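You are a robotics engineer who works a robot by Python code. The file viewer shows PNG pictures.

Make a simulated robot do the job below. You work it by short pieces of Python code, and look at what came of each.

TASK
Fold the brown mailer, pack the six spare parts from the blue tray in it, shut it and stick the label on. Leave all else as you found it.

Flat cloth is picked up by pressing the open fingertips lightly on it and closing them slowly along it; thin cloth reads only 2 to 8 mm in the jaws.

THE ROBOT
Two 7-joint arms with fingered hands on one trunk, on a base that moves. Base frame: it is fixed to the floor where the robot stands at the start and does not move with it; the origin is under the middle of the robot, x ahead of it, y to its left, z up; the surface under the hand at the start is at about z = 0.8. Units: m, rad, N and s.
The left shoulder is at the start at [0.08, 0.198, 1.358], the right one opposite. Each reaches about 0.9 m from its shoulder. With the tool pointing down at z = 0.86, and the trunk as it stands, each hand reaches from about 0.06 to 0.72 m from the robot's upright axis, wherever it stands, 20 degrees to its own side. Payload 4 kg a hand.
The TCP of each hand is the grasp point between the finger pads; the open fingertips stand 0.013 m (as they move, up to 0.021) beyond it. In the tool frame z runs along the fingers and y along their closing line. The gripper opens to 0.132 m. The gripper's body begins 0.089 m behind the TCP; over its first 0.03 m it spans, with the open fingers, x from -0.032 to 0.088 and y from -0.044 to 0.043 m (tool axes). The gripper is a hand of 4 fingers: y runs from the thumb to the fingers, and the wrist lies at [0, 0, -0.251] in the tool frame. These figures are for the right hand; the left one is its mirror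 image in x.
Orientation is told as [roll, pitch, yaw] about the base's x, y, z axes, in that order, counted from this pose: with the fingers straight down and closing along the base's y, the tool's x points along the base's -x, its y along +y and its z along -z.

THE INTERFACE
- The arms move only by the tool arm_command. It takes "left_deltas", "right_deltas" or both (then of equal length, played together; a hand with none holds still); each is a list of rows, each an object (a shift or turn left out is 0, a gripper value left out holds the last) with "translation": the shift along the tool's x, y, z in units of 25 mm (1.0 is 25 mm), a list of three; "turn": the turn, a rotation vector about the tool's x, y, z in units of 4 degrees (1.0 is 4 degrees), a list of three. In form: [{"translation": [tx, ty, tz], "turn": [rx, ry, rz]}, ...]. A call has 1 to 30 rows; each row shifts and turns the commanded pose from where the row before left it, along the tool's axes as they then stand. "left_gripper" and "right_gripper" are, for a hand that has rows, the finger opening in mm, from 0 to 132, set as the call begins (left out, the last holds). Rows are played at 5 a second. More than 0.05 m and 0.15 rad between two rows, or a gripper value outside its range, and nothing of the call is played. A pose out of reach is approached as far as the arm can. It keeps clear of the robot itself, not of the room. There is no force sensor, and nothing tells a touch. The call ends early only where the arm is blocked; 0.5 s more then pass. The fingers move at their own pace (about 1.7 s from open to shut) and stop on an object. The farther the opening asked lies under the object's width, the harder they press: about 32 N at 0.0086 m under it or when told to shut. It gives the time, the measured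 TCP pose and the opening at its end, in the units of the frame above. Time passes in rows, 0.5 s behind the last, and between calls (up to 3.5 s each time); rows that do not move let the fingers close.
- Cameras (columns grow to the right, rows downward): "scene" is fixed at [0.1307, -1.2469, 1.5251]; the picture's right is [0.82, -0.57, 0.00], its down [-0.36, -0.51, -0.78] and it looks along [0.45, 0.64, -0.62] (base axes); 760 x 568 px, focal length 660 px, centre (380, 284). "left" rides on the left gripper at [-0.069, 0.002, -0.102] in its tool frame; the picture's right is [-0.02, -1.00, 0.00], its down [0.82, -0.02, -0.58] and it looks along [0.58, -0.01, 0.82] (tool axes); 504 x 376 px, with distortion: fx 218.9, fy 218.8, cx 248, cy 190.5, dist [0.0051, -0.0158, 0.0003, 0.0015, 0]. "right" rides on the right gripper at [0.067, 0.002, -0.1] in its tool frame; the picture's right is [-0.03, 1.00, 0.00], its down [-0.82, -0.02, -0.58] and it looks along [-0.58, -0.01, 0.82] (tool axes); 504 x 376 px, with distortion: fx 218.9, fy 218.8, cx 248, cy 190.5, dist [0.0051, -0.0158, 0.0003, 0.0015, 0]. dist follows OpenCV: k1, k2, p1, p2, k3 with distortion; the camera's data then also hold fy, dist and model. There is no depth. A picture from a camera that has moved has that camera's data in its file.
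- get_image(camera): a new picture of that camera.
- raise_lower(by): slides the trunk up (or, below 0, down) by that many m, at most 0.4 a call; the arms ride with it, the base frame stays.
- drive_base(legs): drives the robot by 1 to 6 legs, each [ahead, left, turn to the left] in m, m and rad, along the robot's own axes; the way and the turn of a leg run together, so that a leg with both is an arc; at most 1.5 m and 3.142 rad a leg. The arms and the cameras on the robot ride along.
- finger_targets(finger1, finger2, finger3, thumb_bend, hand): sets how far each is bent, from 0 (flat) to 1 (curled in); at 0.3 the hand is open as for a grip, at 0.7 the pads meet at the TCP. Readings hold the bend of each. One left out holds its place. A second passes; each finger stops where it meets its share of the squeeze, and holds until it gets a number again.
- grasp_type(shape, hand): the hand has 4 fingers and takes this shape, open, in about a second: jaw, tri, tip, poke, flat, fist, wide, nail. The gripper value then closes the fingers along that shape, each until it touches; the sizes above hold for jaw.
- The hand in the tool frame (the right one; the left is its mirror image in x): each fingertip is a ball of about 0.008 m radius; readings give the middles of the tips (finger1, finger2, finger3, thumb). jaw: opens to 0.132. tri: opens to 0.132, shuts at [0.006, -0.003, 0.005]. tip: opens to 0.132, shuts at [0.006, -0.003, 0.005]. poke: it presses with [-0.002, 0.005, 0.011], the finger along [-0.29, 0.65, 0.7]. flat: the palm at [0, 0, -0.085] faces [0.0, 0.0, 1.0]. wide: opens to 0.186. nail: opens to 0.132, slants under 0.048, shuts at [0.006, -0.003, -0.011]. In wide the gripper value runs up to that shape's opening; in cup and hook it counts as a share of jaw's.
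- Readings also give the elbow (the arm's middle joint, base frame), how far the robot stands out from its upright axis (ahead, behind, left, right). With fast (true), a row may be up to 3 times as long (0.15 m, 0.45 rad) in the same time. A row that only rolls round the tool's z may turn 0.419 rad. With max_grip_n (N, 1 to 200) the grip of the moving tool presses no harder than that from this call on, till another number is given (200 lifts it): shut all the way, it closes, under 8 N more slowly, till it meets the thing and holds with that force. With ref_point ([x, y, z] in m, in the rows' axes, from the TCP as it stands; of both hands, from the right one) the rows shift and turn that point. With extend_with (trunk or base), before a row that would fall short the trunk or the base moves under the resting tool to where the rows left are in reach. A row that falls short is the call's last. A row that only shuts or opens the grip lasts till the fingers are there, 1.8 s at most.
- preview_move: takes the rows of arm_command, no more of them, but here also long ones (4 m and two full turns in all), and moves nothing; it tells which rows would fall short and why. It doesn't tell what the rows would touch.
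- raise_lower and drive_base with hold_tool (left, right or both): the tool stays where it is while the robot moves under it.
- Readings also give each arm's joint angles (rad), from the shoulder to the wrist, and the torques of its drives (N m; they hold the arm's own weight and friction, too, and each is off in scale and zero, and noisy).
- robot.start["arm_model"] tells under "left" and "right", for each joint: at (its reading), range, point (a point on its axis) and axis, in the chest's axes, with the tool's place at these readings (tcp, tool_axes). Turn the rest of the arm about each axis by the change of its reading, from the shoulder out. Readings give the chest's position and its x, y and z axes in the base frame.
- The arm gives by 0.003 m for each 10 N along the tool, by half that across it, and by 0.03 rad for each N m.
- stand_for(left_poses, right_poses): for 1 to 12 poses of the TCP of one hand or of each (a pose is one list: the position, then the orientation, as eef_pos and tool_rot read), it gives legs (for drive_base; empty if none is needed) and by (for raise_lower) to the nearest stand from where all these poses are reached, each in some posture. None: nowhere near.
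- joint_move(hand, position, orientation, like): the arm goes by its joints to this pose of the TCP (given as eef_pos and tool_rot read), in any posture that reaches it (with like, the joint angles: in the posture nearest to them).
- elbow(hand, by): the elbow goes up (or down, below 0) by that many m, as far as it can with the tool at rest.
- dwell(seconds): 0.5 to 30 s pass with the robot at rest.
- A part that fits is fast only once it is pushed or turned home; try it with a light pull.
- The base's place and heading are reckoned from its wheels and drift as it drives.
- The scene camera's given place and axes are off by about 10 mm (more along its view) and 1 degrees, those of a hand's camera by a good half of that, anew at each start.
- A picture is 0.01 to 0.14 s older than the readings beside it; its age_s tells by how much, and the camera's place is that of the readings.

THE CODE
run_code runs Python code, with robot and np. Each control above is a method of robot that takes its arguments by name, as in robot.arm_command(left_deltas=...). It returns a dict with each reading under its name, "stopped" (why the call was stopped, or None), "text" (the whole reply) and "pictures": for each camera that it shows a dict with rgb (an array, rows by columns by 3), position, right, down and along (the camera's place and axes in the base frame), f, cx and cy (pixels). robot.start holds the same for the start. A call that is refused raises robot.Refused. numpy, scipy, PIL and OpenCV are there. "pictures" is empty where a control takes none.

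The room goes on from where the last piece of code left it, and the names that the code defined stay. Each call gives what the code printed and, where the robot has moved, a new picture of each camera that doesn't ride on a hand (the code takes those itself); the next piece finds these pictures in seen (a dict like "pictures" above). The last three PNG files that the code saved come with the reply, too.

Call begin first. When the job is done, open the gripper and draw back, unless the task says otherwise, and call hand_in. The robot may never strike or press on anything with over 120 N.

Request:
begin()

```text
The code runs in /workdir/runs/start0.
clock: 0.0
left_eef_pos: [0.3542, 0.1597, 1.0085]
left_tool_rot: [0.0, -0.001, -0.001]
left_grip_width: 0.1321
left_shape: jaw
left_bend: [0.3, 0.3, 0.3, 0.3]
left_fingertips: [[-0.0185, 0.074, 0.0052], [0.0184, 0.0747, 0.0049], [0.0172, -0.074, 0.0051], [-0.0178, -0.0739, 0.0053]]
left_joint angles: [-0.138, -1.019, 1.66, 1.391, 1.944, 2.754, -2.63]
left_joint torques: [0.86, 4.35, 6.68, 8.86, -0.22, -0.14, 0.07]
left_elbow: [0.0671, 0.2008, 1.1574]
right_eef_pos: [0.3745, -0.1064, 0.9645]
right_tool_rot: [0.001, 0.002, -0.001]
right_grip_width: 0.1318
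right_shape: jaw
right_bend: [0.3, 0.3, 0.3, 0.3]
right_fingertips: [[0.0179, 0.0738, 0.005], [-0.0177, 0.0747, 0.0048], [-0.0182, -0.0746, 0.0058], [0.0181, -0.0743, 0.005]]
right_joint angles: [-0.302, -0.654, 1.237, 1.477, 1.861, 2.845, 0.592]
right_joint torques: [-0.25, 5.22, 14.31, 8.45, 0.04, -0.16, -0.03]
right_elbow: [0.0992, -0.1939, 1.1032]
trunk travel left (down, up): [-0.767, 0.073]
robot x, y, heading: [0.0023, -0.0001, 0.003]
stands out: [0.449, 0.275, 0.277, 0.296]
chest position: [0.0002, -0.0002, 1.358]
chest axes: [[1.0, 0.0, -0.0009], [0.0, 1.0, -0.0001], [0.0009, 0.0001, 1.0]]
at 0 s; pictures: scene
```

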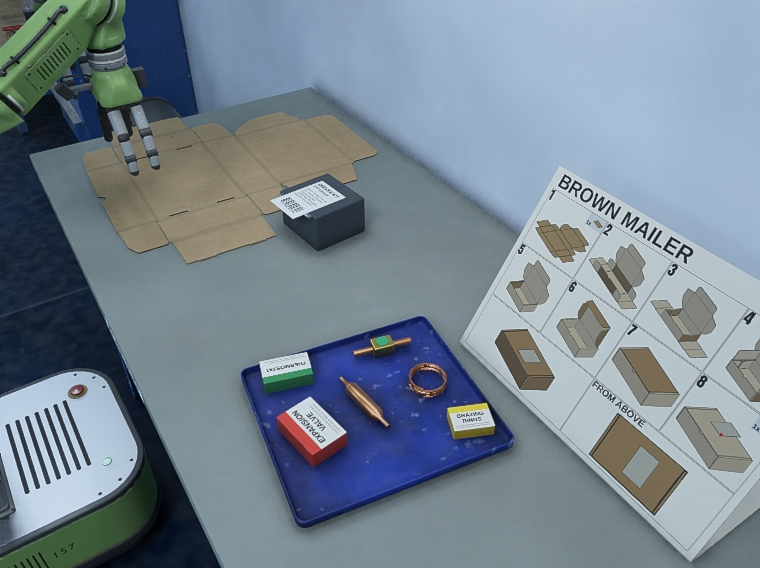

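```python
from PIL import Image
import cv2, json
print(robot.start.keys())
print(robot.start['arm_model'])
def save(p,name,scale=1,crop=None):
    im=Image.fromarray(p['rgb'] if isinstance(p,dict) else p)
    if crop: im=im.crop(crop)
    if scale!=1: im=im.resize((int(im.width*scale),int(im.height*scale)),Image.LANCZOS)
    im.save(name)
sc=robot.start['pictures']['scene']
print({k:v for k,v in sc.items() if k!='rgb'})
save(sc,'sheet.png',3.5,(450,150,760,568))
l=robot.get_image(camera='left'); r=robot.get_image(camera='right')
print(l.keys()); print({k:v for k,v in l['pictures']['left'].items() if k!='rgb'})
save(l['pictures']['left'],'l.png',2); save(r['pictures']['right'],'r.png',2)
```

```text
dict_keys(['stopped', 'text', 'clock', 'left_eef_pos', 'left_tool_rot', 'left_grip_width', 'left_shape', 'left_bend', 'left_fingertips', 'left_joint angles', 'left_joint torques', 'left_elbow', 'right_eef_pos', 'right_tool_rot', 'right_grip_width', 'right_shape', 'right_bend', 'right_fingertips', 'right_joint angles', 'right_joint torques', 'right_elbow', 'trunk travel left (down, up)', 'robot x, y, heading', 'stands out', 'chest position', 'chest axes', 'pictures', 'arm_model'])
{'left': {'at': [-0.13858, -1.02014, 1.65998, 1.39173, 1.9443, 2.75343, -2.62986], 'range': [[-1.8675, 1.8675], [-1.15192, 2.16421], [-0.45379, 1.65806], [0.03491, 2.56563], [-2.86234, 2.86234], [-2.86234, 2.86234], [-3.00197, 3.00197]], 'point': [[0.0787, 0.1974, 0.1003], [0.0788, 0.1974, 0.0002], [-0.0629, 0.2172, -0.0878], [0.0652, 0.1993, -0.2009], [0.1676, 0.185, -0.1896], [0.3516, 0.1594, -0.0972], [0.3517, 0.1594, -0.1672]], 'axis': [[-0.0009, -0.0001, 1.0], [-0.1381, -0.9904, -0.0002], [-0.1381, -0.9904, -0.0002], [-0.1381, -0.9904, -0.0002], [-0.8867, 0.1237, -0.4455], [-0.7557, 0.4242, 0.499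], [-0.002, -0.0008, 1.0]], 'slides': [False, False, False, False, False, False, False], 'tcp': [0.3521, 0.1596, -0.3485], 'tool_axes': [[-1.0, 0.0009, -0.002], [0.0009, 1.0, 0.0009], [0.002, 0.0008, -1.0]]}, 'right': {'at': [-0.30194, -0.65502, 1.23674, 1.47602, 1.86122, 2.84541, 0.59236], 'range': [[-1.8675, 1.8675], [-1.15192, 2.16421], [-0.45379, 1.65806], [0.03491, 2.56563], [-2.86234, 2.86234], [-2.86234, 2.86234], [-3.00197, 3.00197]], 'point': [[0.0787, -0.1977, 0.1002], [0.0788, -0.1977, 0.0002], [-0.0188, -0.2281, -0.1331], [0.0981, -0.1917, -0.2535], [0.1966, -0.161, -0.2396], [0.3716, -0.1065, -0.1424], [0.3717, -0.1064, -0.2124]], 'axis': [[0.0009, 0.0001, -1.0], [0.2974, -0.9547, 0.0002], [0.2974, -0.9547, 0.0002], [0.2974, -0.9547, 0.0002], [0.8434, 0.2629, 0.4686], [0.7193, 0.4837, -0.4986], [0.0016, 0.0009, -1.0]], 'slides': [False, False, False, False, False, False, False], 'tcp': [0.372, -0.1062, -0.3937], 'tool_axes': [[-1.0, 0.0003, -0.0016], [0.0003, 1.0, 0.0009], [0.0016, 0.0009, -1.0]]}}
{'position': array([ 0.1307, -1.2469,  1.5251]), 'right': array([ 0.8196, -0.5729,  0.    ]), 'down': array([-0.3579, -0.512 , -0.7808]), 'along': array([ 0.4473,  0.64  , -0.6247]), 'f': 660.4, 'cx': 380.0, 'cy': 284.0, 'age_s': 0.052}
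dict_keys(['stopped', 'text', 'taken', 'pictures'])
{'position': array([0.4227, 0.1609, 1.1097]), 'right': array([ 0.0254, -0.9997, -0.001 ]), 'down': array([-0.817 , -0.0213,  0.5764]), 'along': array([-0.5761, -0.0137, -0.8172]), 'f': 218.9, 'cx': 248.0, 'cy': 190.5, 'fy': 218.8, 'dist': array([ 0.0051, -0.0158,  0.0003,  0.0015,  0.    ]), 'model': 'radial', 'age_s': 0.036}
at 0 s; pictures: sheet.png, l.png, r.png
```

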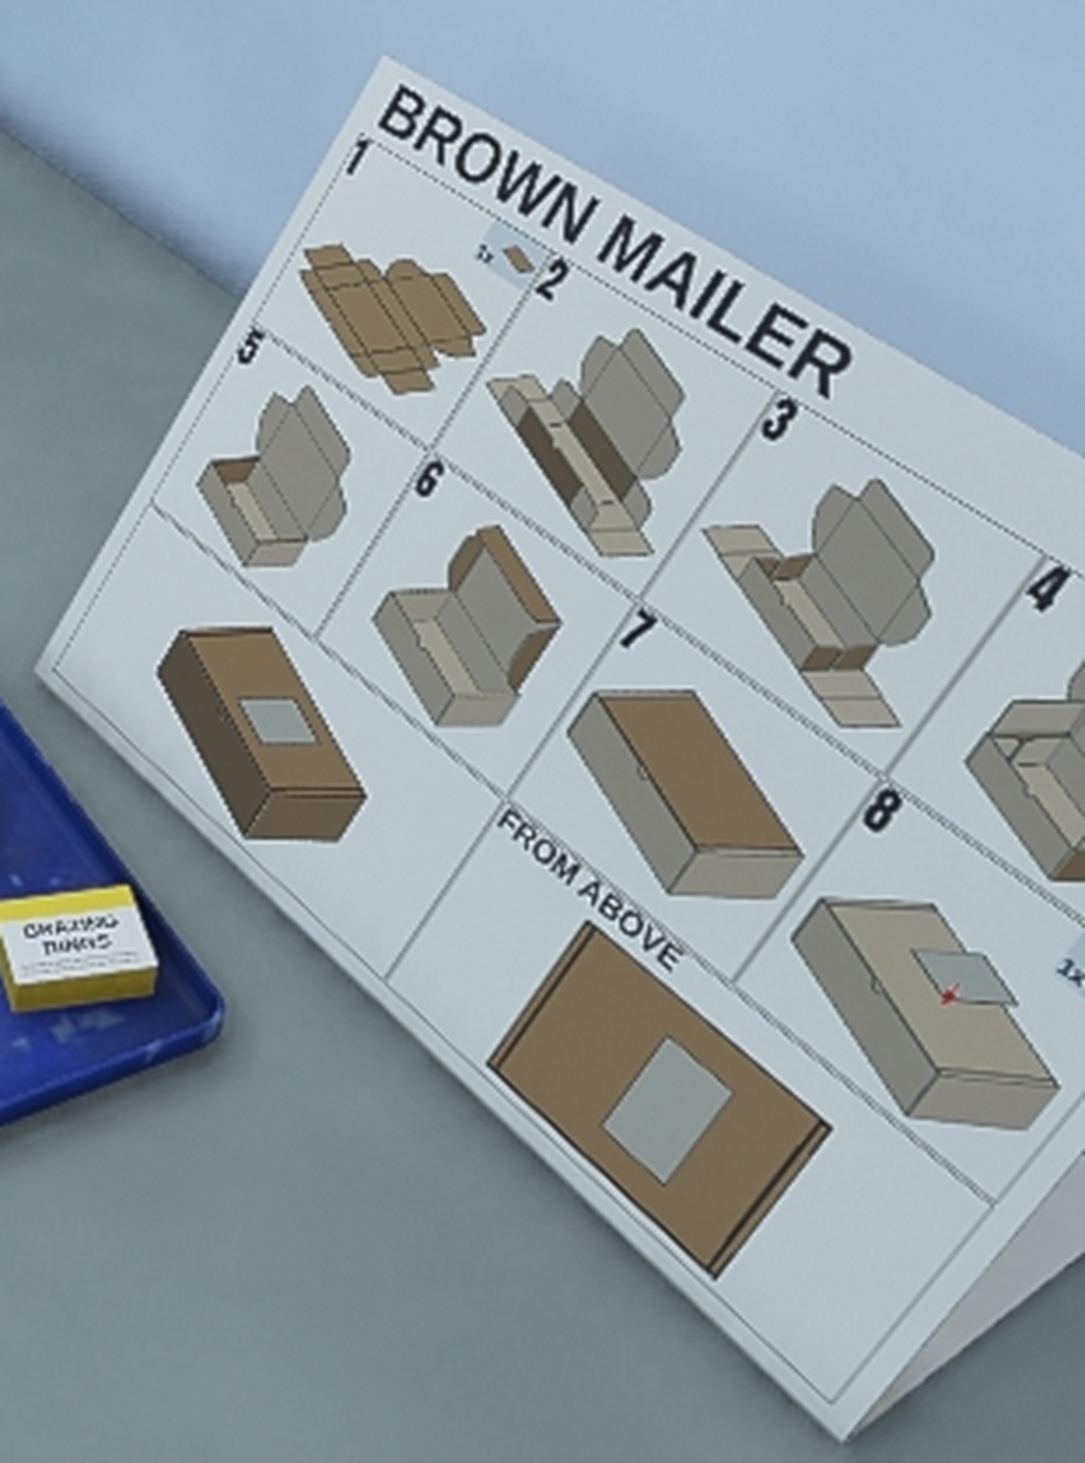

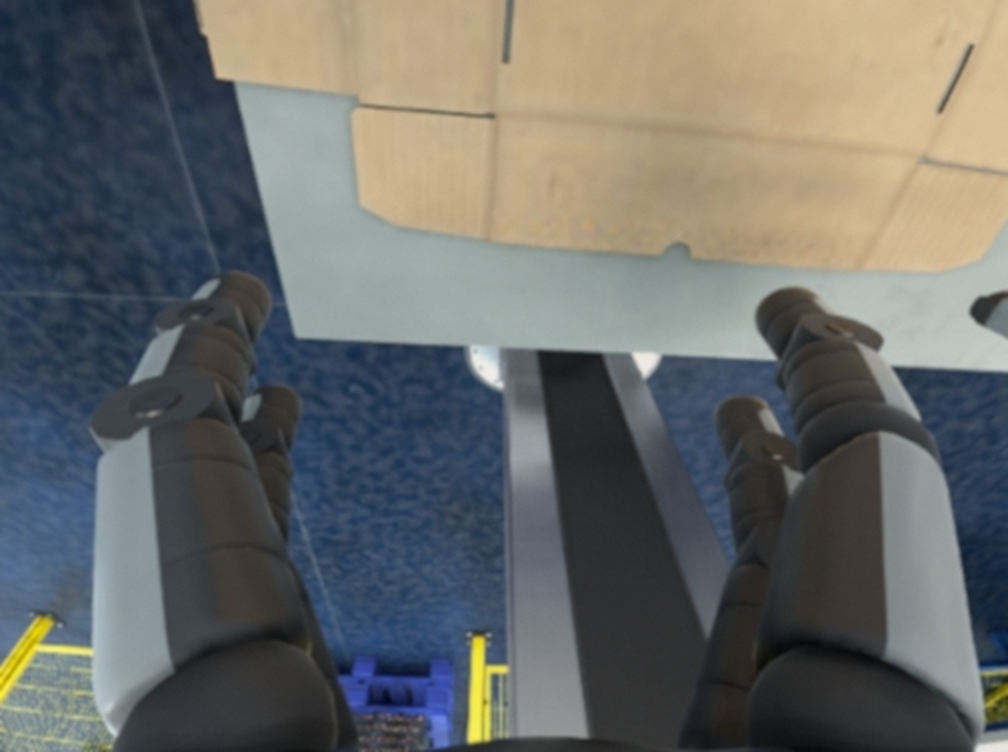

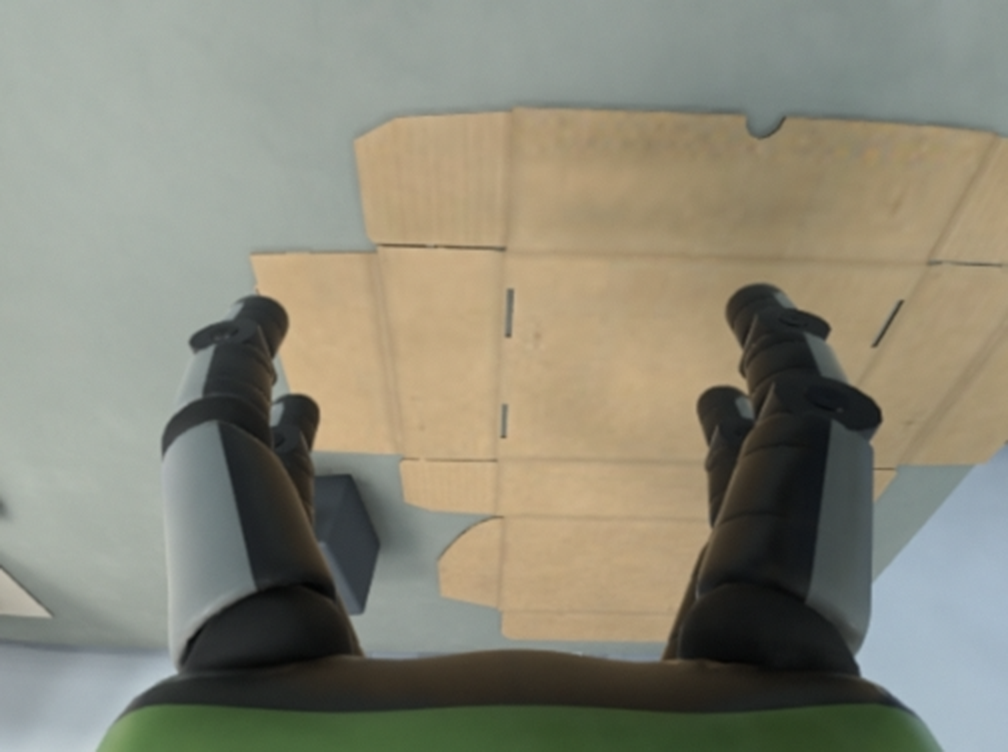

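```python
from scipy.spatial.transform import Rotation as Rot
def proj(p,P):
    P=np.asarray(P,float); d=P-p['position']
    x=d@p['right']; y=d@p['down']; z=d@p['along']
    xn=x/z; yn=y/z
    if 'dist' in p:
        k1,k2,p1,p2,k3=p['dist']; r2=xn*xn+yn*yn
        r2c=np.minimum(r2,3.0)
        rad=1+k1*r2c+k2*r2c**2+k3*r2c**3
        xd=xn*rad+2*p1*xn*yn+p2*(r2+2*xn*xn); yd=yn*rad+p1*(r2+2*yn*yn)+2*p2*xn*yn
    else: xd,yd=xn,yn
    u=p['f']*xd+p['cx']; v=p.get('fy',p['f'])*yd+p['cy']
    u=np.where(z>0.01,u,-1e4); v=np.where(z>0.01,v,-1e4)
    return np.stack([u,v],-1)
def ray(p,u,v):
    if 'dist' in p:
        K=np.array([[p['f'],0,p['cx']],[0,p['fy'],p['cy']],[0,0,1]])
        xn,yn=cv2.undistortPoints(np.array([[[u,v]]],float),K,np.array(p['dist']))[0,0]
    else: xn=(u-p['cx'])/p['f']; yn=(v-p['cy'])/p['f']
    d=xn*p['right']+yn*p['down']+p['along']; return d/np.linalg.norm(d)
def hit(p,u,v,z=0.8):
    d=ray(p,u,v); return p['position']+d*(z-p['position'][2])/d[2]
def ortho(p,xr,yr,z=0.8,res=0.001,grid=0.05,name=None):
    # image up = +x, image right = -y
    xs=np.arange(xr[1],xr[0],-res); ys=np.arange(yr[1],yr[0],-res)
    X,Y=np.meshgrid(xs,ys,indexing='ij'); P=np.stack([X,Y,np.full_like(X,z)],-1)
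    uv=proj(p,P).astype(np.float32)
    im=cv2.remap(p['rgb'],uv[...,0],uv[...,1],cv2.INTER_CUBIC)
    im=np.ascontiguousarray(im)
    if grid:
        ov=im.copy()
        for x in np.arange(np.ceil(xr[0]/grid)*grid,xr[1],grid):
            r=int(round((xr[1]-x)/res)); cv2.line(ov,(0,r),(im.shape[1],r),(255,255,0),1); cv2.putText(im,'%.2f'%x,(2,r-2),0,0.4,(255,0,0),1);cv2.putText(ov,'%.2f'%x,(2,r-2),0,0.4,(255,0,0),1)
        for y in np.arange(np.ceil(yr[0]/grid)*grid,yr[1],grid):
            c=int(round((yr[1]-y)/res)); cv2.line(ov,(c,0),(c,im.shape[0]),(255,255,0),1); cv2.putText(im,'%.2f'%y,(c+2,12),0,0.4,(255,0,0),1);cv2.putText(ov,'%.2f'%y,(c+2,12),0,0.4,(255,0,0),1)
        im=cv2.addWeighted(im,0.75,ov,0.25,0)
    if name: Image.fromarray(im).save(name)
    return im
L0=l['pictures']['left']; R0=r['pictures']['right']
ortho(sc,(0.15,0.95),(-1.0,0.5),res=0.00125,name='o_s.png')
ortho(L0,(0.15,0.95),(-0.4,0.5),name='o_l.png')
ortho(R0,(0.15,0.95),(-0.4,0.5),name='o_r.png')
```

```text
at 0 s; pictures: o_s.png, o_l.png, o_r.png
```

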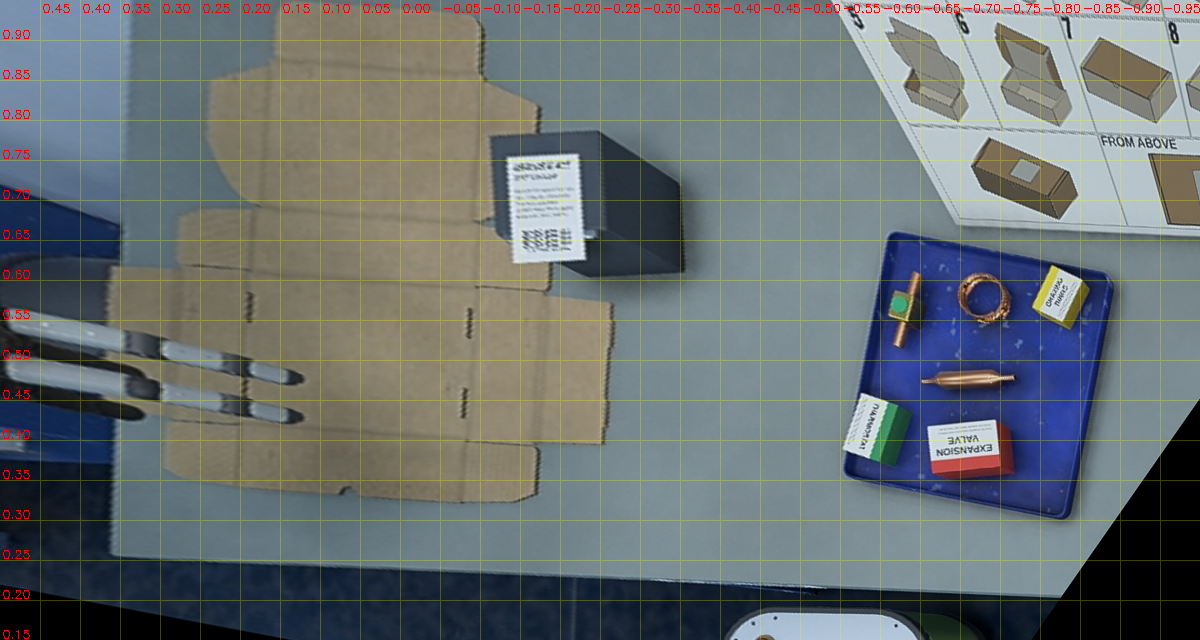

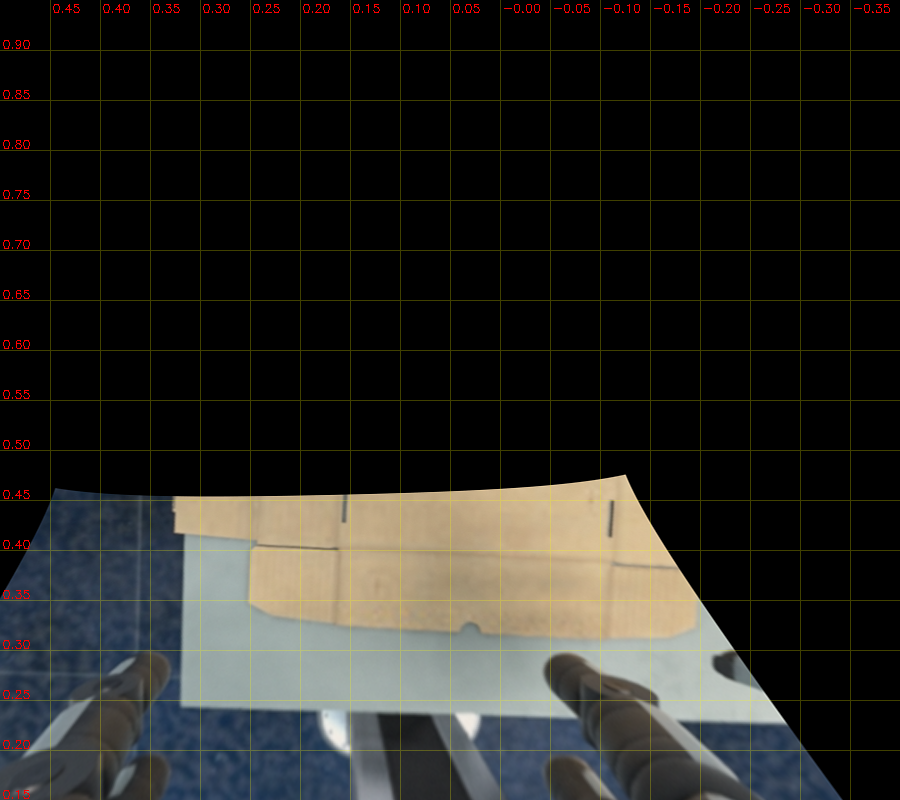

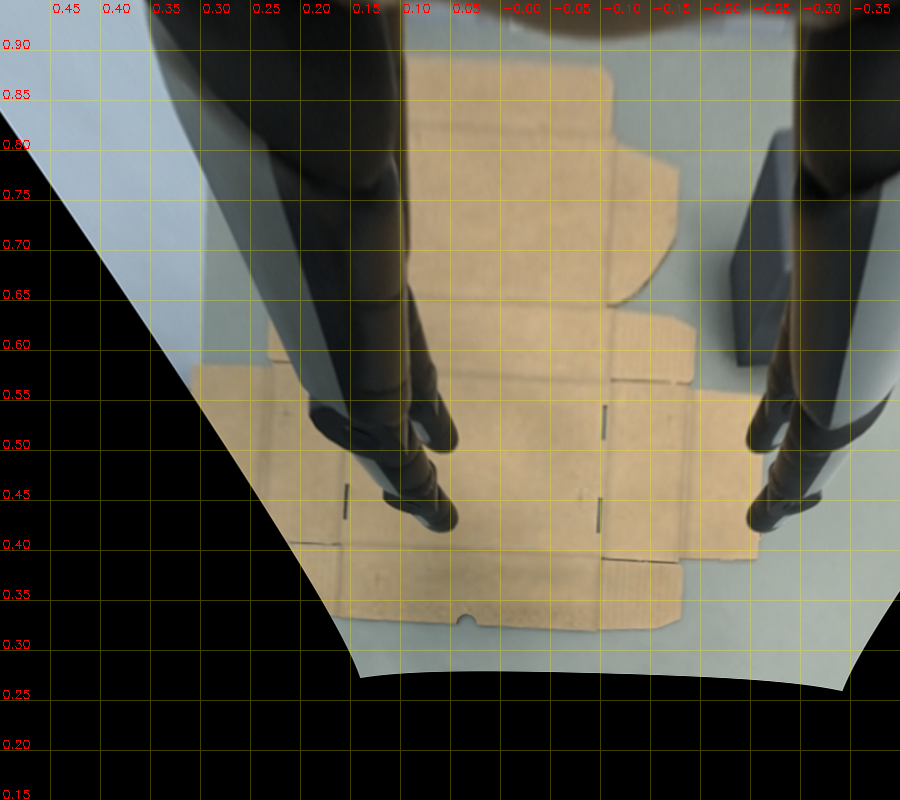

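```python
RB=np.diag([-1.,1,-1])
def rpy2R(r,p,y): return Rot.from_euler('xyz',[r,p,y]).as_matrix()@RB
def R2rpy(R): return Rot.from_matrix(R@RB).as_euler('xyz')
def D(r=0,p=0,y=0): return rpy2R(*np.radians([r,p,y]))
S={'last':robot.start}
def meas(h,res=None):
    res=res or S['last']; return np.array(res[h+'_eef_pos']),rpy2R(*res[h+'_tool_rot'])
CMD={h:meas(h) for h in('left','right')}
def upd(res):
    S['last']=res
    if res.get('stopped'): print('STOPPED:',res['stopped'])
    return res
def sync(h=None):
    for k in ([h] if h else ['left','right']): CMD[k]=meas(k)
def st():
    r=S['last']
    for h in('left','right'):
        p,R=meas(h); e=p-CMD[h][0]; er=Rot.from_matrix(R@CMD[h][1].T).as_rotvec()
        print(h,np.round(p,4),'rpy',np.round(np.degrees(R2rpy(R)),1),'err mm',np.round(e*1000,1),'deg',np.round(np.degrees(er),1),'grip',r[h+'_grip_width'],'q',np.round(r[h+'_joint angles'],2))
def interp(a,b,t):
    return a[0]+(b[0]-a[0])*t, Rot.from_rotvec(Rot.from_matrix(b[1]@a[1].T).as_rotvec()*t).as_matrix()@a[1]
def nsteps(a,b,v,w):
    return max(1,int(np.ceil(np.linalg.norm(b[0]-a[0])/v-1e-6)),int(np.ceil(Rot.from_matrix(b[1]@a[1].T).magnitude()/w-1e-6)))
def row(a,b):
    return {'translation':(a[1].T@(b[0]-a[0])/0.025).tolist(),'turn':(np.degrees(Rot.from_matrix(a[1].T@b[1]).as_rotvec())/4).tolist()}
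def plan(L,R,v,w):
    W={'left':L,'right':R}; W={h:(x if isinstance(x,list) else [x]) for h,x in W.items() if x is not None}
    n=max(len(x) for x in W.values()); cur={h:CMD[h] for h in W}; seq={h:[CMD[h]] for h in W}
    for i in range(n):
        tg={}
        for h in W:
            t=W[h][i] if i<len(W[h]) else None
            if t is None: t=cur[h]
            tg[h]=(cur[h][0] if t[0] is None else np.array(t[0],float), cur[h][1] if t[1] is None else t[1])
        k=max(nsteps(cur[h],tg[h],v,w) for h in W)
        for h in W:
            seq[h]+=[interp(cur[h],tg[h],(j+1)/k) for j in range(k)]; cur[h]=tg[h]
    return seq
def go(L=None,R=None,v=0.03,w=0.12,lg=None,rg=None,quiet=False,**kw):
    if L is None and lg is not None: L=(None,None)
    if R is None and rg is not None: R=(None,None)
    seq=plan(L,R,v,w); N=len(next(iter(seq.values())))-1
    for s in range(0,N,30):
        e=min(N,s+30); a=dict(kw)
        for h in seq: a[h+'_deltas']=[row(seq[h][i],seq[h][i+1]) for i in range(s,e)]
        if lg is not None and s==0: a['left_gripper']=lg
        if rg is not None and s==0: a['right_gripper']=rg
        res=upd(robot.arm_command(**a))
        for h in seq: CMD[h]=seq[h][e]
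        if res['stopped']:
            print(res['text'][:600]); st()
            for h in seq: sync(h)
            return False
    if not quiet: st()
    return True
def prev(L=None,R=None):
    seq=plan(L,R,10,3.0); a={h+'_deltas':[row(seq[h][i],seq[h][i+1]) for i in range(len(seq[h])-1)] for h in seq}
    t=robot.preview_move(**a)['text']; print(t); return t
IM=[]
def cam(c):
    p=robot.get_image(camera=c)['pictures'][c]; p['cam']=c
    if c!='scene': p['tool']=meas(c); p['tips']=np.array(S['last'][c+'_fingertips'])
    IM.append(p); p['id']=len(IM)-1; return p
prev(L=([0.62,0.10,1.10],D()),R=([0.42,-0.15,1.10],D()))
```

```text
left hand would fall short: row 1 (row 1: joint 3, 6 at its end (1 is at the shoulder); short by 0.252 m and 0.0 rad; another posture of the arm reaches the last pose; with extend_with the robot looks for a place from which the rows are in reach)
right hand would fall short: row 1 (row 1: joint 3, 6 at its end (1 is at the shoulder); short by 0.086 m and 0.0 rad; no clear posture reaches the last pose from here; it does with the base -0.141 m ahead and 0.141 to the left; it does with the tool turned by [0.0, -0.262, 0.0] rad about the base axes; with extend_with the robot looks for a place from which the rows are in reach)
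left fingertips at the last pose, as now bent (base frame): [[0.637, 0.174, 1.095], [0.601, 0.174, 1.095], [0.601, 0.026, 1.095], [0.637, 0.026, 1.095]]
right fingertips at the last pose, as now bent (base frame): [[0.4, -0.076, 1.094], [0.436, -0.076, 1.094], [0.436, -0.224, 1.094], [0.4, -0.224, 1.094]]
at 0 s; pictures: scene
```

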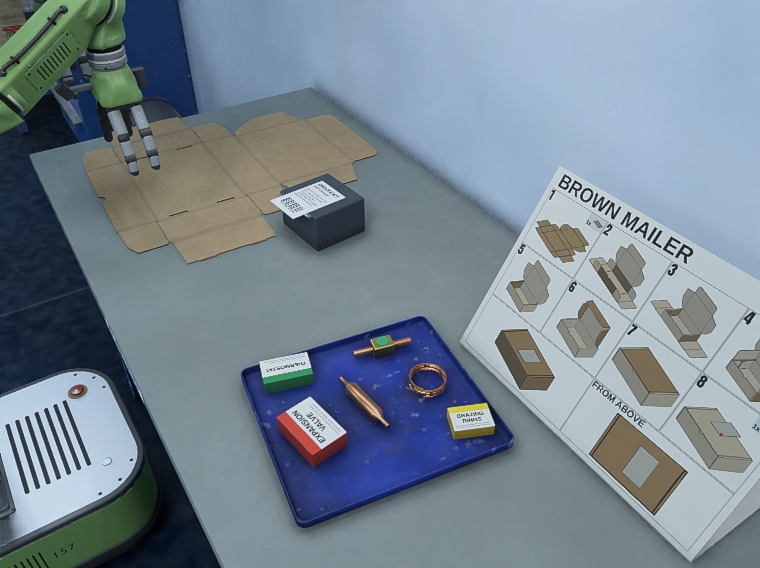

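```python
from scipy.optimize import least_squares
AM=robot.start['arm_model']
def chest(res=None):
    res=res or S['last']; return np.array(res['chest position']),np.array(res['chest axes']).T
def fk(h,q,ch=None,pts=False):
    m=AM[h]; c,Rc=ch or chest()
    Rr=np.eye(3); t=np.zeros(3); PP=[]
    for i in range(7):
        a=np.array(m['axis'][i]); a/=np.linalg.norm(a); p=np.array(m['point'][i])
        PP.append(c+Rc@(Rr@p+t))
        Ri=Rot.from_rotvec(a*(q[i]-m['at'][i])).as_matrix()
        t=t+Rr@(p-Ri@p); Rr=Rr@Ri
    P=c+Rc@(Rr@np.array(m['tcp'])+t); Rt=Rc@Rr@np.array(m['tool_axes']).T
    return (P,Rt,np.array(PP)) if pts else (P,Rt)
def ik(h,P,R,q0=None,ch=None,wreg=0.002):
    rg=np.array(AM[h]['range']); q0=np.array(S['last'][h+'_joint angles'] if q0 is None else q0,float)
    q0=np.clip(q0,rg[:,0]+0.021,rg[:,1]-0.021)
    def f(q):
        p,r=fk(h,q,ch); return np.r_[p-P,0.2*Rot.from_matrix(r@R.T).as_rotvec(),wreg*(q-q0)]
    s=least_squares(f,q0,bounds=(rg[:,0]+0.02,rg[:,1]-0.02),max_nfev=60)
    return s.x,np.linalg.norm(s.fun[:6])
for h in('left','right'):
    print(fk(h,S['last'][h+'_joint angles'],pts=True), meas(h))
    m=AM[h]; P=np.array(m['point']); print(np.linalg.norm(np.diff(P,axis=0),axis=1)); A=np.array(m['axis']); print(np.degrees(np.arccos([A[i]@A[i+1] for i in range(6)]).clip(-9,9)))
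for P,R in [([0.62,0.1,1.03],D()),([0.55,0.1,1.08],D(0,-20,0)),([0.5,0.1,1.1],D(0,-35,180)),([0.5,0.1,1.1],D(0,35,180))]:
    print(ik('left',np.array(P),R))
for P,R in [([0.45,-0.05,1.1],D(0,-20,0)),([0.55,-0.05,1.1],D(0,-10,0)),([0.6,-0.05,1.05],D(0,0,0))]:
    print(ik('right',np.array(P),R))
```

```text
(array([0.35224904, 0.15944169, 1.00927844]), array([[-1.00000194e+00,  4.24610870e-05,  1.32068912e-03],
       [ 4.13317994e-05,  1.00000065e+00,  4.77419835e-04],
       [-1.32138961e-03,  5.75675567e-04, -1.00000174e+00]]), array([[ 0.07899027,  0.19721003,  1.45820943],
       [ 0.07900019,  0.19720003,  1.35810934],
       [-0.06269115,  0.2168952 ,  1.27007175],
       [ 0.06544742,  0.19904008,  1.15700825],
       [ 0.16786108,  0.18480128,  1.16826198],
       [ 0.35191974,  0.15932276,  1.26057887],
       [ 0.35197225,  0.15930014,  1.19057879]])) (array([0.3542, 0.1597, 1.0085]), array([[-9.99999000e-01,  9.99999833e-04,  9.99999333e-04],
       [ 9.99999333e-04,  9.99999500e-01, -9.99999667e-07],
       [-9.99999833e-04, -1.05879118e-22, -9.99999500e-01]]))
[0.10010005 0.167973   0.1718186  0.10400933 0.20748282 0.07000007]
[89.99866329  0.48745354  0.48745354 89.99828743 59.98357588 59.98861727]
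(array([ 0.37248381, -0.10636198,  0.96467674]), array([[-9.99996856e-01, -2.22616920e-04,  3.11372792e-03],
       [-2.21060274e-04,  9.99999939e-01,  9.92039281e-04],
       [-3.11421747e-03,  9.90869790e-04, -9.99996755e-01]]), array([[ 0.07899018, -0.19788998,  1.45814894],
       [ 0.07900018, -0.19789998,  1.35814885],
       [-0.01858819, -0.22827874,  1.22483541],
       [ 0.09834844, -0.19183791,  1.10448324],
       [ 0.19682906, -0.16113997,  1.11852468],
       [ 0.37170344, -0.10668511,  1.21597593],
       [ 0.37190939, -0.10657867,  1.14597614]])) (array([ 0.3745, -0.1064,  0.9645]), array([[-9.99997500e-01,  1.00199933e-03, -1.99899667e-03],
       [ 9.99997833e-04,  9.99998998e-01,  1.00199933e-03],
       [ 1.99999867e-03,  9.99997833e-04, -9.99997500e-01]]))
[0.10000005 0.16798455 0.17171701 0.10410548 0.20746829 0.07000014]
[90.0015934   0.81477622  0.81477622 90.00399638 59.98819711 59.98767968]
(array([-0.17781528,  0.50706074,  0.79145542,  0.65466865,  2.11665593,
        2.5517486 , -2.41794717]), np.float64(9.345406730490318e-05))
(array([-0.24731787, -0.18268533,  1.30904998,  1.1205951 ,  2.1029678 ,
        2.45447533, -2.31706914]), np.float64(2.875115482022152e-05))
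(array([-0.16396303,  0.21878315,  1.54860633,  0.05491   ,  2.01006263,
        2.84234   ,  0.53714377]), np.float64(0.08342763361378955))
(array([-0.30831243, -1.13192   ,  1.30755217,  1.28400728,  1.49299193,
        0.19303114, -2.98197   ]), np.float64(0.18838473564162495))
(array([-0.47827794, -0.4662542 ,  1.43065093,  1.40822663,  1.69457419,
        2.83193369,  0.67217081]), np.float64(1.4944042904031684e-05))
(array([-0.33293297,  0.09478774,  1.26635074,  0.86111536,  1.79927107,
        2.84233903,  0.5909602 ]), np.float64(4.787496309057881e-05))
(array([-0.27639448,  0.5115317 ,  0.75167327,  0.77828115,  1.91416213,
        2.78759908,  0.61979343]), np.float64(6.51632650263609e-05))
at 0 s; pictures: none, as the robot has not moved
```

```python
sync()
a=cam('left'); b=cam('right'); s0=cam('scene')
prev(L=([0.60,0.12,1.03],D(0,-5,0)),R=([0.47,-0.13,1.08],D(0,-20,0)))
go(L=([0.60,0.12,1.03],D(0,-5,0)),R=([0.47,-0.13,1.08],D(0,-20,0)))
a=cam('left'); b=cam('right')
save(a,'l.png',2); save(b,'r.png',2)
print(S['last']['text'])
```

```text
every row is in reach
left fingertips at the last pose, as now bent (base frame): [[0.617, 0.194, 1.027], [0.581, 0.194, 1.024], [0.581, 0.046, 1.024], [0.617, 0.046, 1.027]]
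right fingertips at the last pose, as now bent (base frame): [[0.453, -0.056, 1.068], [0.487, -0.056, 1.081], [0.487, -0.204, 1.081], [0.453, -0.204, 1.068]]
left [0.5996 0.1217 1.031 ] rpy [ 0.1 -4.7  0.1] err mm [-0.4  1.7  1. ] deg [0.1 0.3 0.1] grip 0.1321 q [-0.15  0.22  1.06  0.69  2.19  2.43 -2.35]
right [ 0.4686 -0.1293  1.0791] rpy [ -0.1 -20.2   0.1] err mm [-1.4  0.7 -0.9] deg [-0.1 -0.2  0. ] grip 0.1318 q [-0.23 -0.58  1.38  1.49  2.05  2.53  0.74]
clock: 2.5
left_eef_pos: [0.5996, 0.1217, 1.031]
left_tool_rot: [0.002, -0.082, 0.001]
left_grip_width: 0.1321
left_shape: jaw
left_bend: [0.3, 0.3, 0.3, 0.3]
left_fingertips: [[-0.0185, 0.074, 0.0052], [0.0184, 0.0747, 0.0049], [0.0172, -0.074, 0.0051], [-0.0178, -0.0739, 0.0053]]
left_joint angles: [-0.152, 0.222, 1.065, 0.691, 2.194, 2.431, -2.354]
left_joint torques: [1.19, 20.71, 7.92, 9.06, -0.05, -0.23, 0.08]
left_elbow: [0.2861, 0.1659, 1.1958]
right_eef_pos: [0.4686, -0.1293, 1.0791]
right_tool_rot: [-0.001, -0.353, 0.001]
right_grip_width: 0.1318
right_shape: jaw
right_bend: [0.3, 0.3, 0.3, 0.3]
right_fingertips: [[0.0179, 0.0738, 0.005], [-0.0177, 0.0747, 0.0048], [-0.0182, -0.0746, 0.0058], [0.0181, -0.0743, 0.005]]
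right_joint angles: [-0.227, -0.579, 1.384, 1.489, 2.047, 2.534, 0.742]
right_joint torques: [-0.52, 6.74, 14.67, 7.98, 0.01, -0.41, 0.01]
right_elbow: [0.1317, -0.1838, 1.1412]
left joints allow a turn about the tool's z of: [0.698, -5.585]
right joints allow a turn about the tool's z of: [2.443, -3.84]
trunk travel left (down, up): [-0.767, 0.073]
robot x, y, heading: [0.0023, -0.0001, 0.003]
stands out: [0.684, 0.275, 0.275, 0.283]
chest position: [0.0025, -0.001, 1.3716]
chest axes: [[1.0, 0.0, -0.0019], [0.0, 1.0, 0.0001], [0.0019, -0.0001, 1.0]]
at 2 s; pictures: scene, l.png, r.png
```

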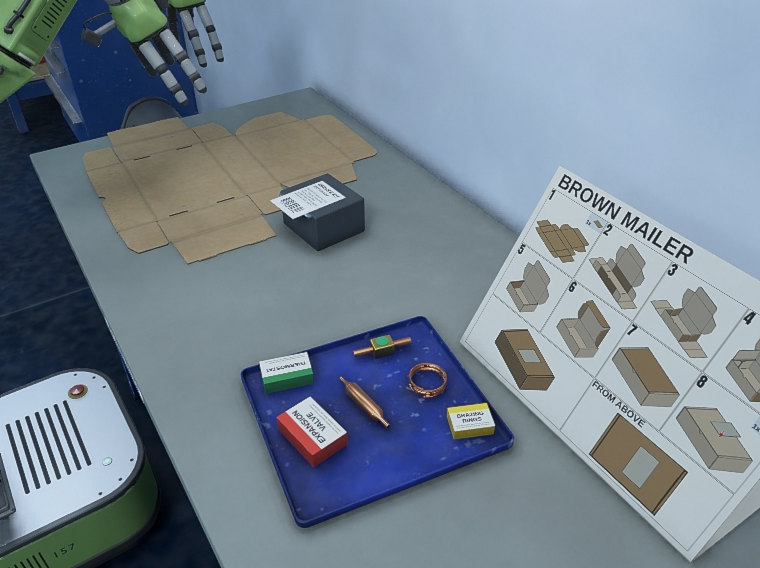

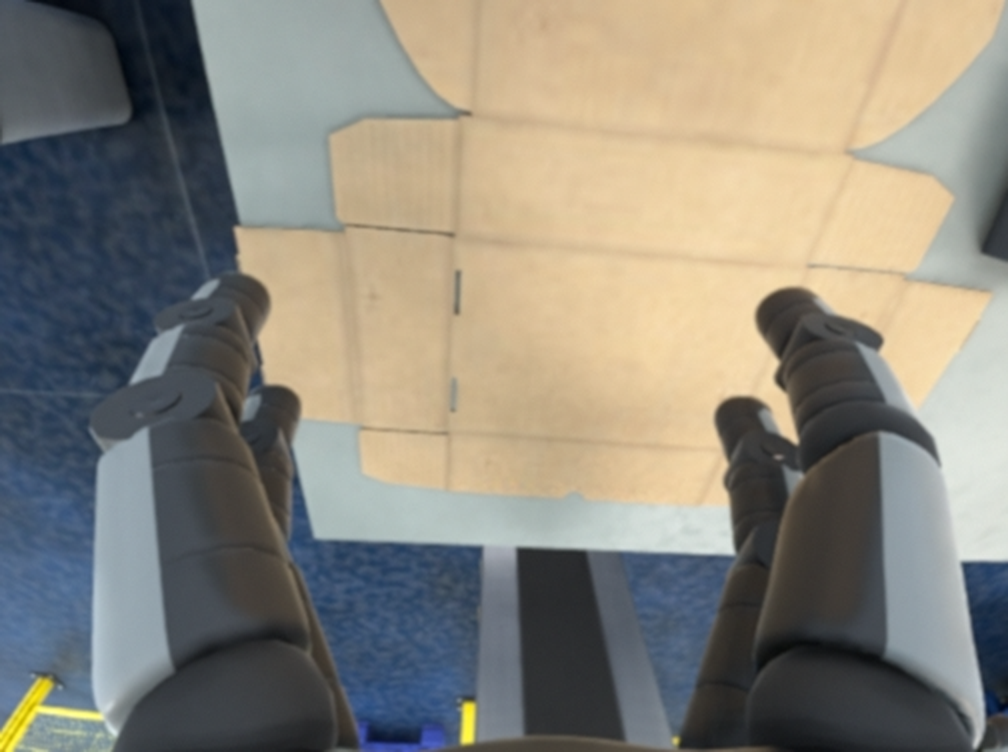

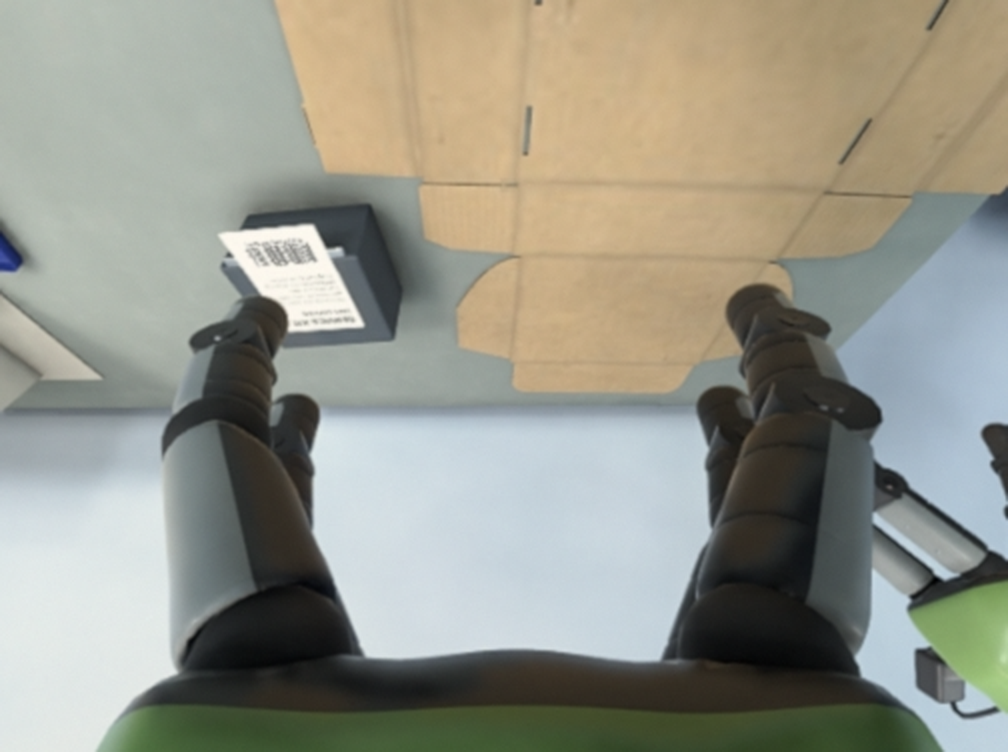

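```python
views=[(([0.50,0.20,0.98],D(0,0,60)),([0.45,-0.14,0.98],D(0,0,60))),
       (([0.72,0.12,0.98],D(0,-10,0)),([0.40,-0.15,0.98],D(0,-5,25))),
       (([0.52,0.22,0.95],D(0,0,90)),([0.52,-0.12,0.95],D(0,0,90)))]
ims=[]
for Lp,Rp in views:
    t=prev(L=Lp,R=Rp)
    if 'every row' not in t: continue
    go(L=Lp,R=Rp)
    ims.append((cam('left'),cam('right')))
def mosaic(ps,name,scale=1.5,cols=2):
    a=[cv2.resize(p['rgb'] if isinstance(p,dict) else p,None,fx=scale,fy=scale,interpolation=cv2.INTER_CUBIC) for p in ps]
    H=max(x.shape[0] for x in a); W=max(x.shape[1] for x in a)
    rows=int(np.ceil(len(a)/cols)); M=np.zeros((H*rows,W*cols,3),np.uint8)
    for i,x in enumerate(a): M[(i//cols)*H:(i//cols)*H+x.shape[0],(i%cols)*W:(i%cols)*W+x.shape[1]]=x
    Image.fromarray(M).save(name)
mosaic([x for p in ims for x in p],'m.png',1.3)
print([[x['id'] for x in p] for p in ims])
```

```text
every row is in reach
left fingertips at the last pose, as now bent (base frame): [[0.444, 0.253, 0.975], [0.426, 0.221, 0.975], [0.554, 0.147, 0.975], [0.572, 0.179, 0.975]]
right fingertips at the last pose, as now bent (base frame): [[0.375, -0.118, 0.974], [0.393, -0.087, 0.974], [0.522, -0.161, 0.974], [0.504, -0.192, 0.974]]
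left [0.4988 0.2006 0.9795] rpy [-0.2 -0.1 60.1] err mm [-1.2  0.6 -0.5] deg [-0.  -0.2  0.1] grip 0.1321 q [ 0.   -0.2   1.16  1.03  2.06  2.62 -1.61]
right [ 0.4493 -0.1403  0.9799] rpy [ 0.2  0.  60. ] err mm [-0.7 -0.3 -0.1] deg [ 0.1  0.2 -0. ] grip 0.1318 q [-0.15 -0.51  1.44  1.    2.14  2.52 -0.32]
every row is in reach
left fingertips at the last pose, as now bent (base frame): [[0.737, 0.194, 0.979], [0.702, 0.194, 0.972], [0.702, 0.046, 0.972], [0.738, 0.046, 0.978]]
right fingertips at the last pose, as now bent (base frame): [[0.351, -0.09, 0.972], [0.384, -0.075, 0.976], [0.446, -0.209, 0.976], [0.414, -0.224, 0.973]]
left [0.722  0.1202 0.9817] rpy [ 0.  -9.8  0. ] err mm [2.  0.2 1.7] deg [0.  0.2 0. ] grip 0.1321 q [-0.13  0.83  0.38  0.48  2.54  1.84 -2.02]
right [ 0.3992 -0.1492  0.9796] rpy [ 0.1 -4.8 25.2] err mm [-0.8  0.8 -0.4] deg [-0.   0.3  0.2] grip 0.1318 q [-0.13 -0.73  1.32  1.45  2.13  2.57  0.23]
every row is in reach
left fingertips at the last pose, as now bent (base frame): [[0.445, 0.238, 0.945], [0.445, 0.202, 0.945], [0.593, 0.202, 0.945], [0.593, 0.238, 0.945]]
right fingertips at the last pose, as now bent (base frame): [[0.445, -0.138, 0.944], [0.445, -0.102, 0.944], [0.593, -0.101, 0.945], [0.593, -0.137, 0.945]]
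left [0.5196 0.2214 0.9504] rpy [-0.2 -0.3 90.2] err mm [-0.4  1.4  0.4] deg [ 0.3 -0.2  0.2] grip 0.1321 q [ 0.05 -0.05  0.91  1.12  2.07  2.61 -1.12]
right [ 0.5187 -0.1208  0.9473] rpy [-0.1  0.1 90.1] err mm [-1.3 -0.8 -2.7] deg [-0.1 -0.1  0.1] grip 0.1318 q [-0.18 -0.15  1.24  0.77  2.27  2.34 -0.7 ]
[[5, 6], [7, 8], [9, 10]]
at 11 s; pictures: scene, m.png
```

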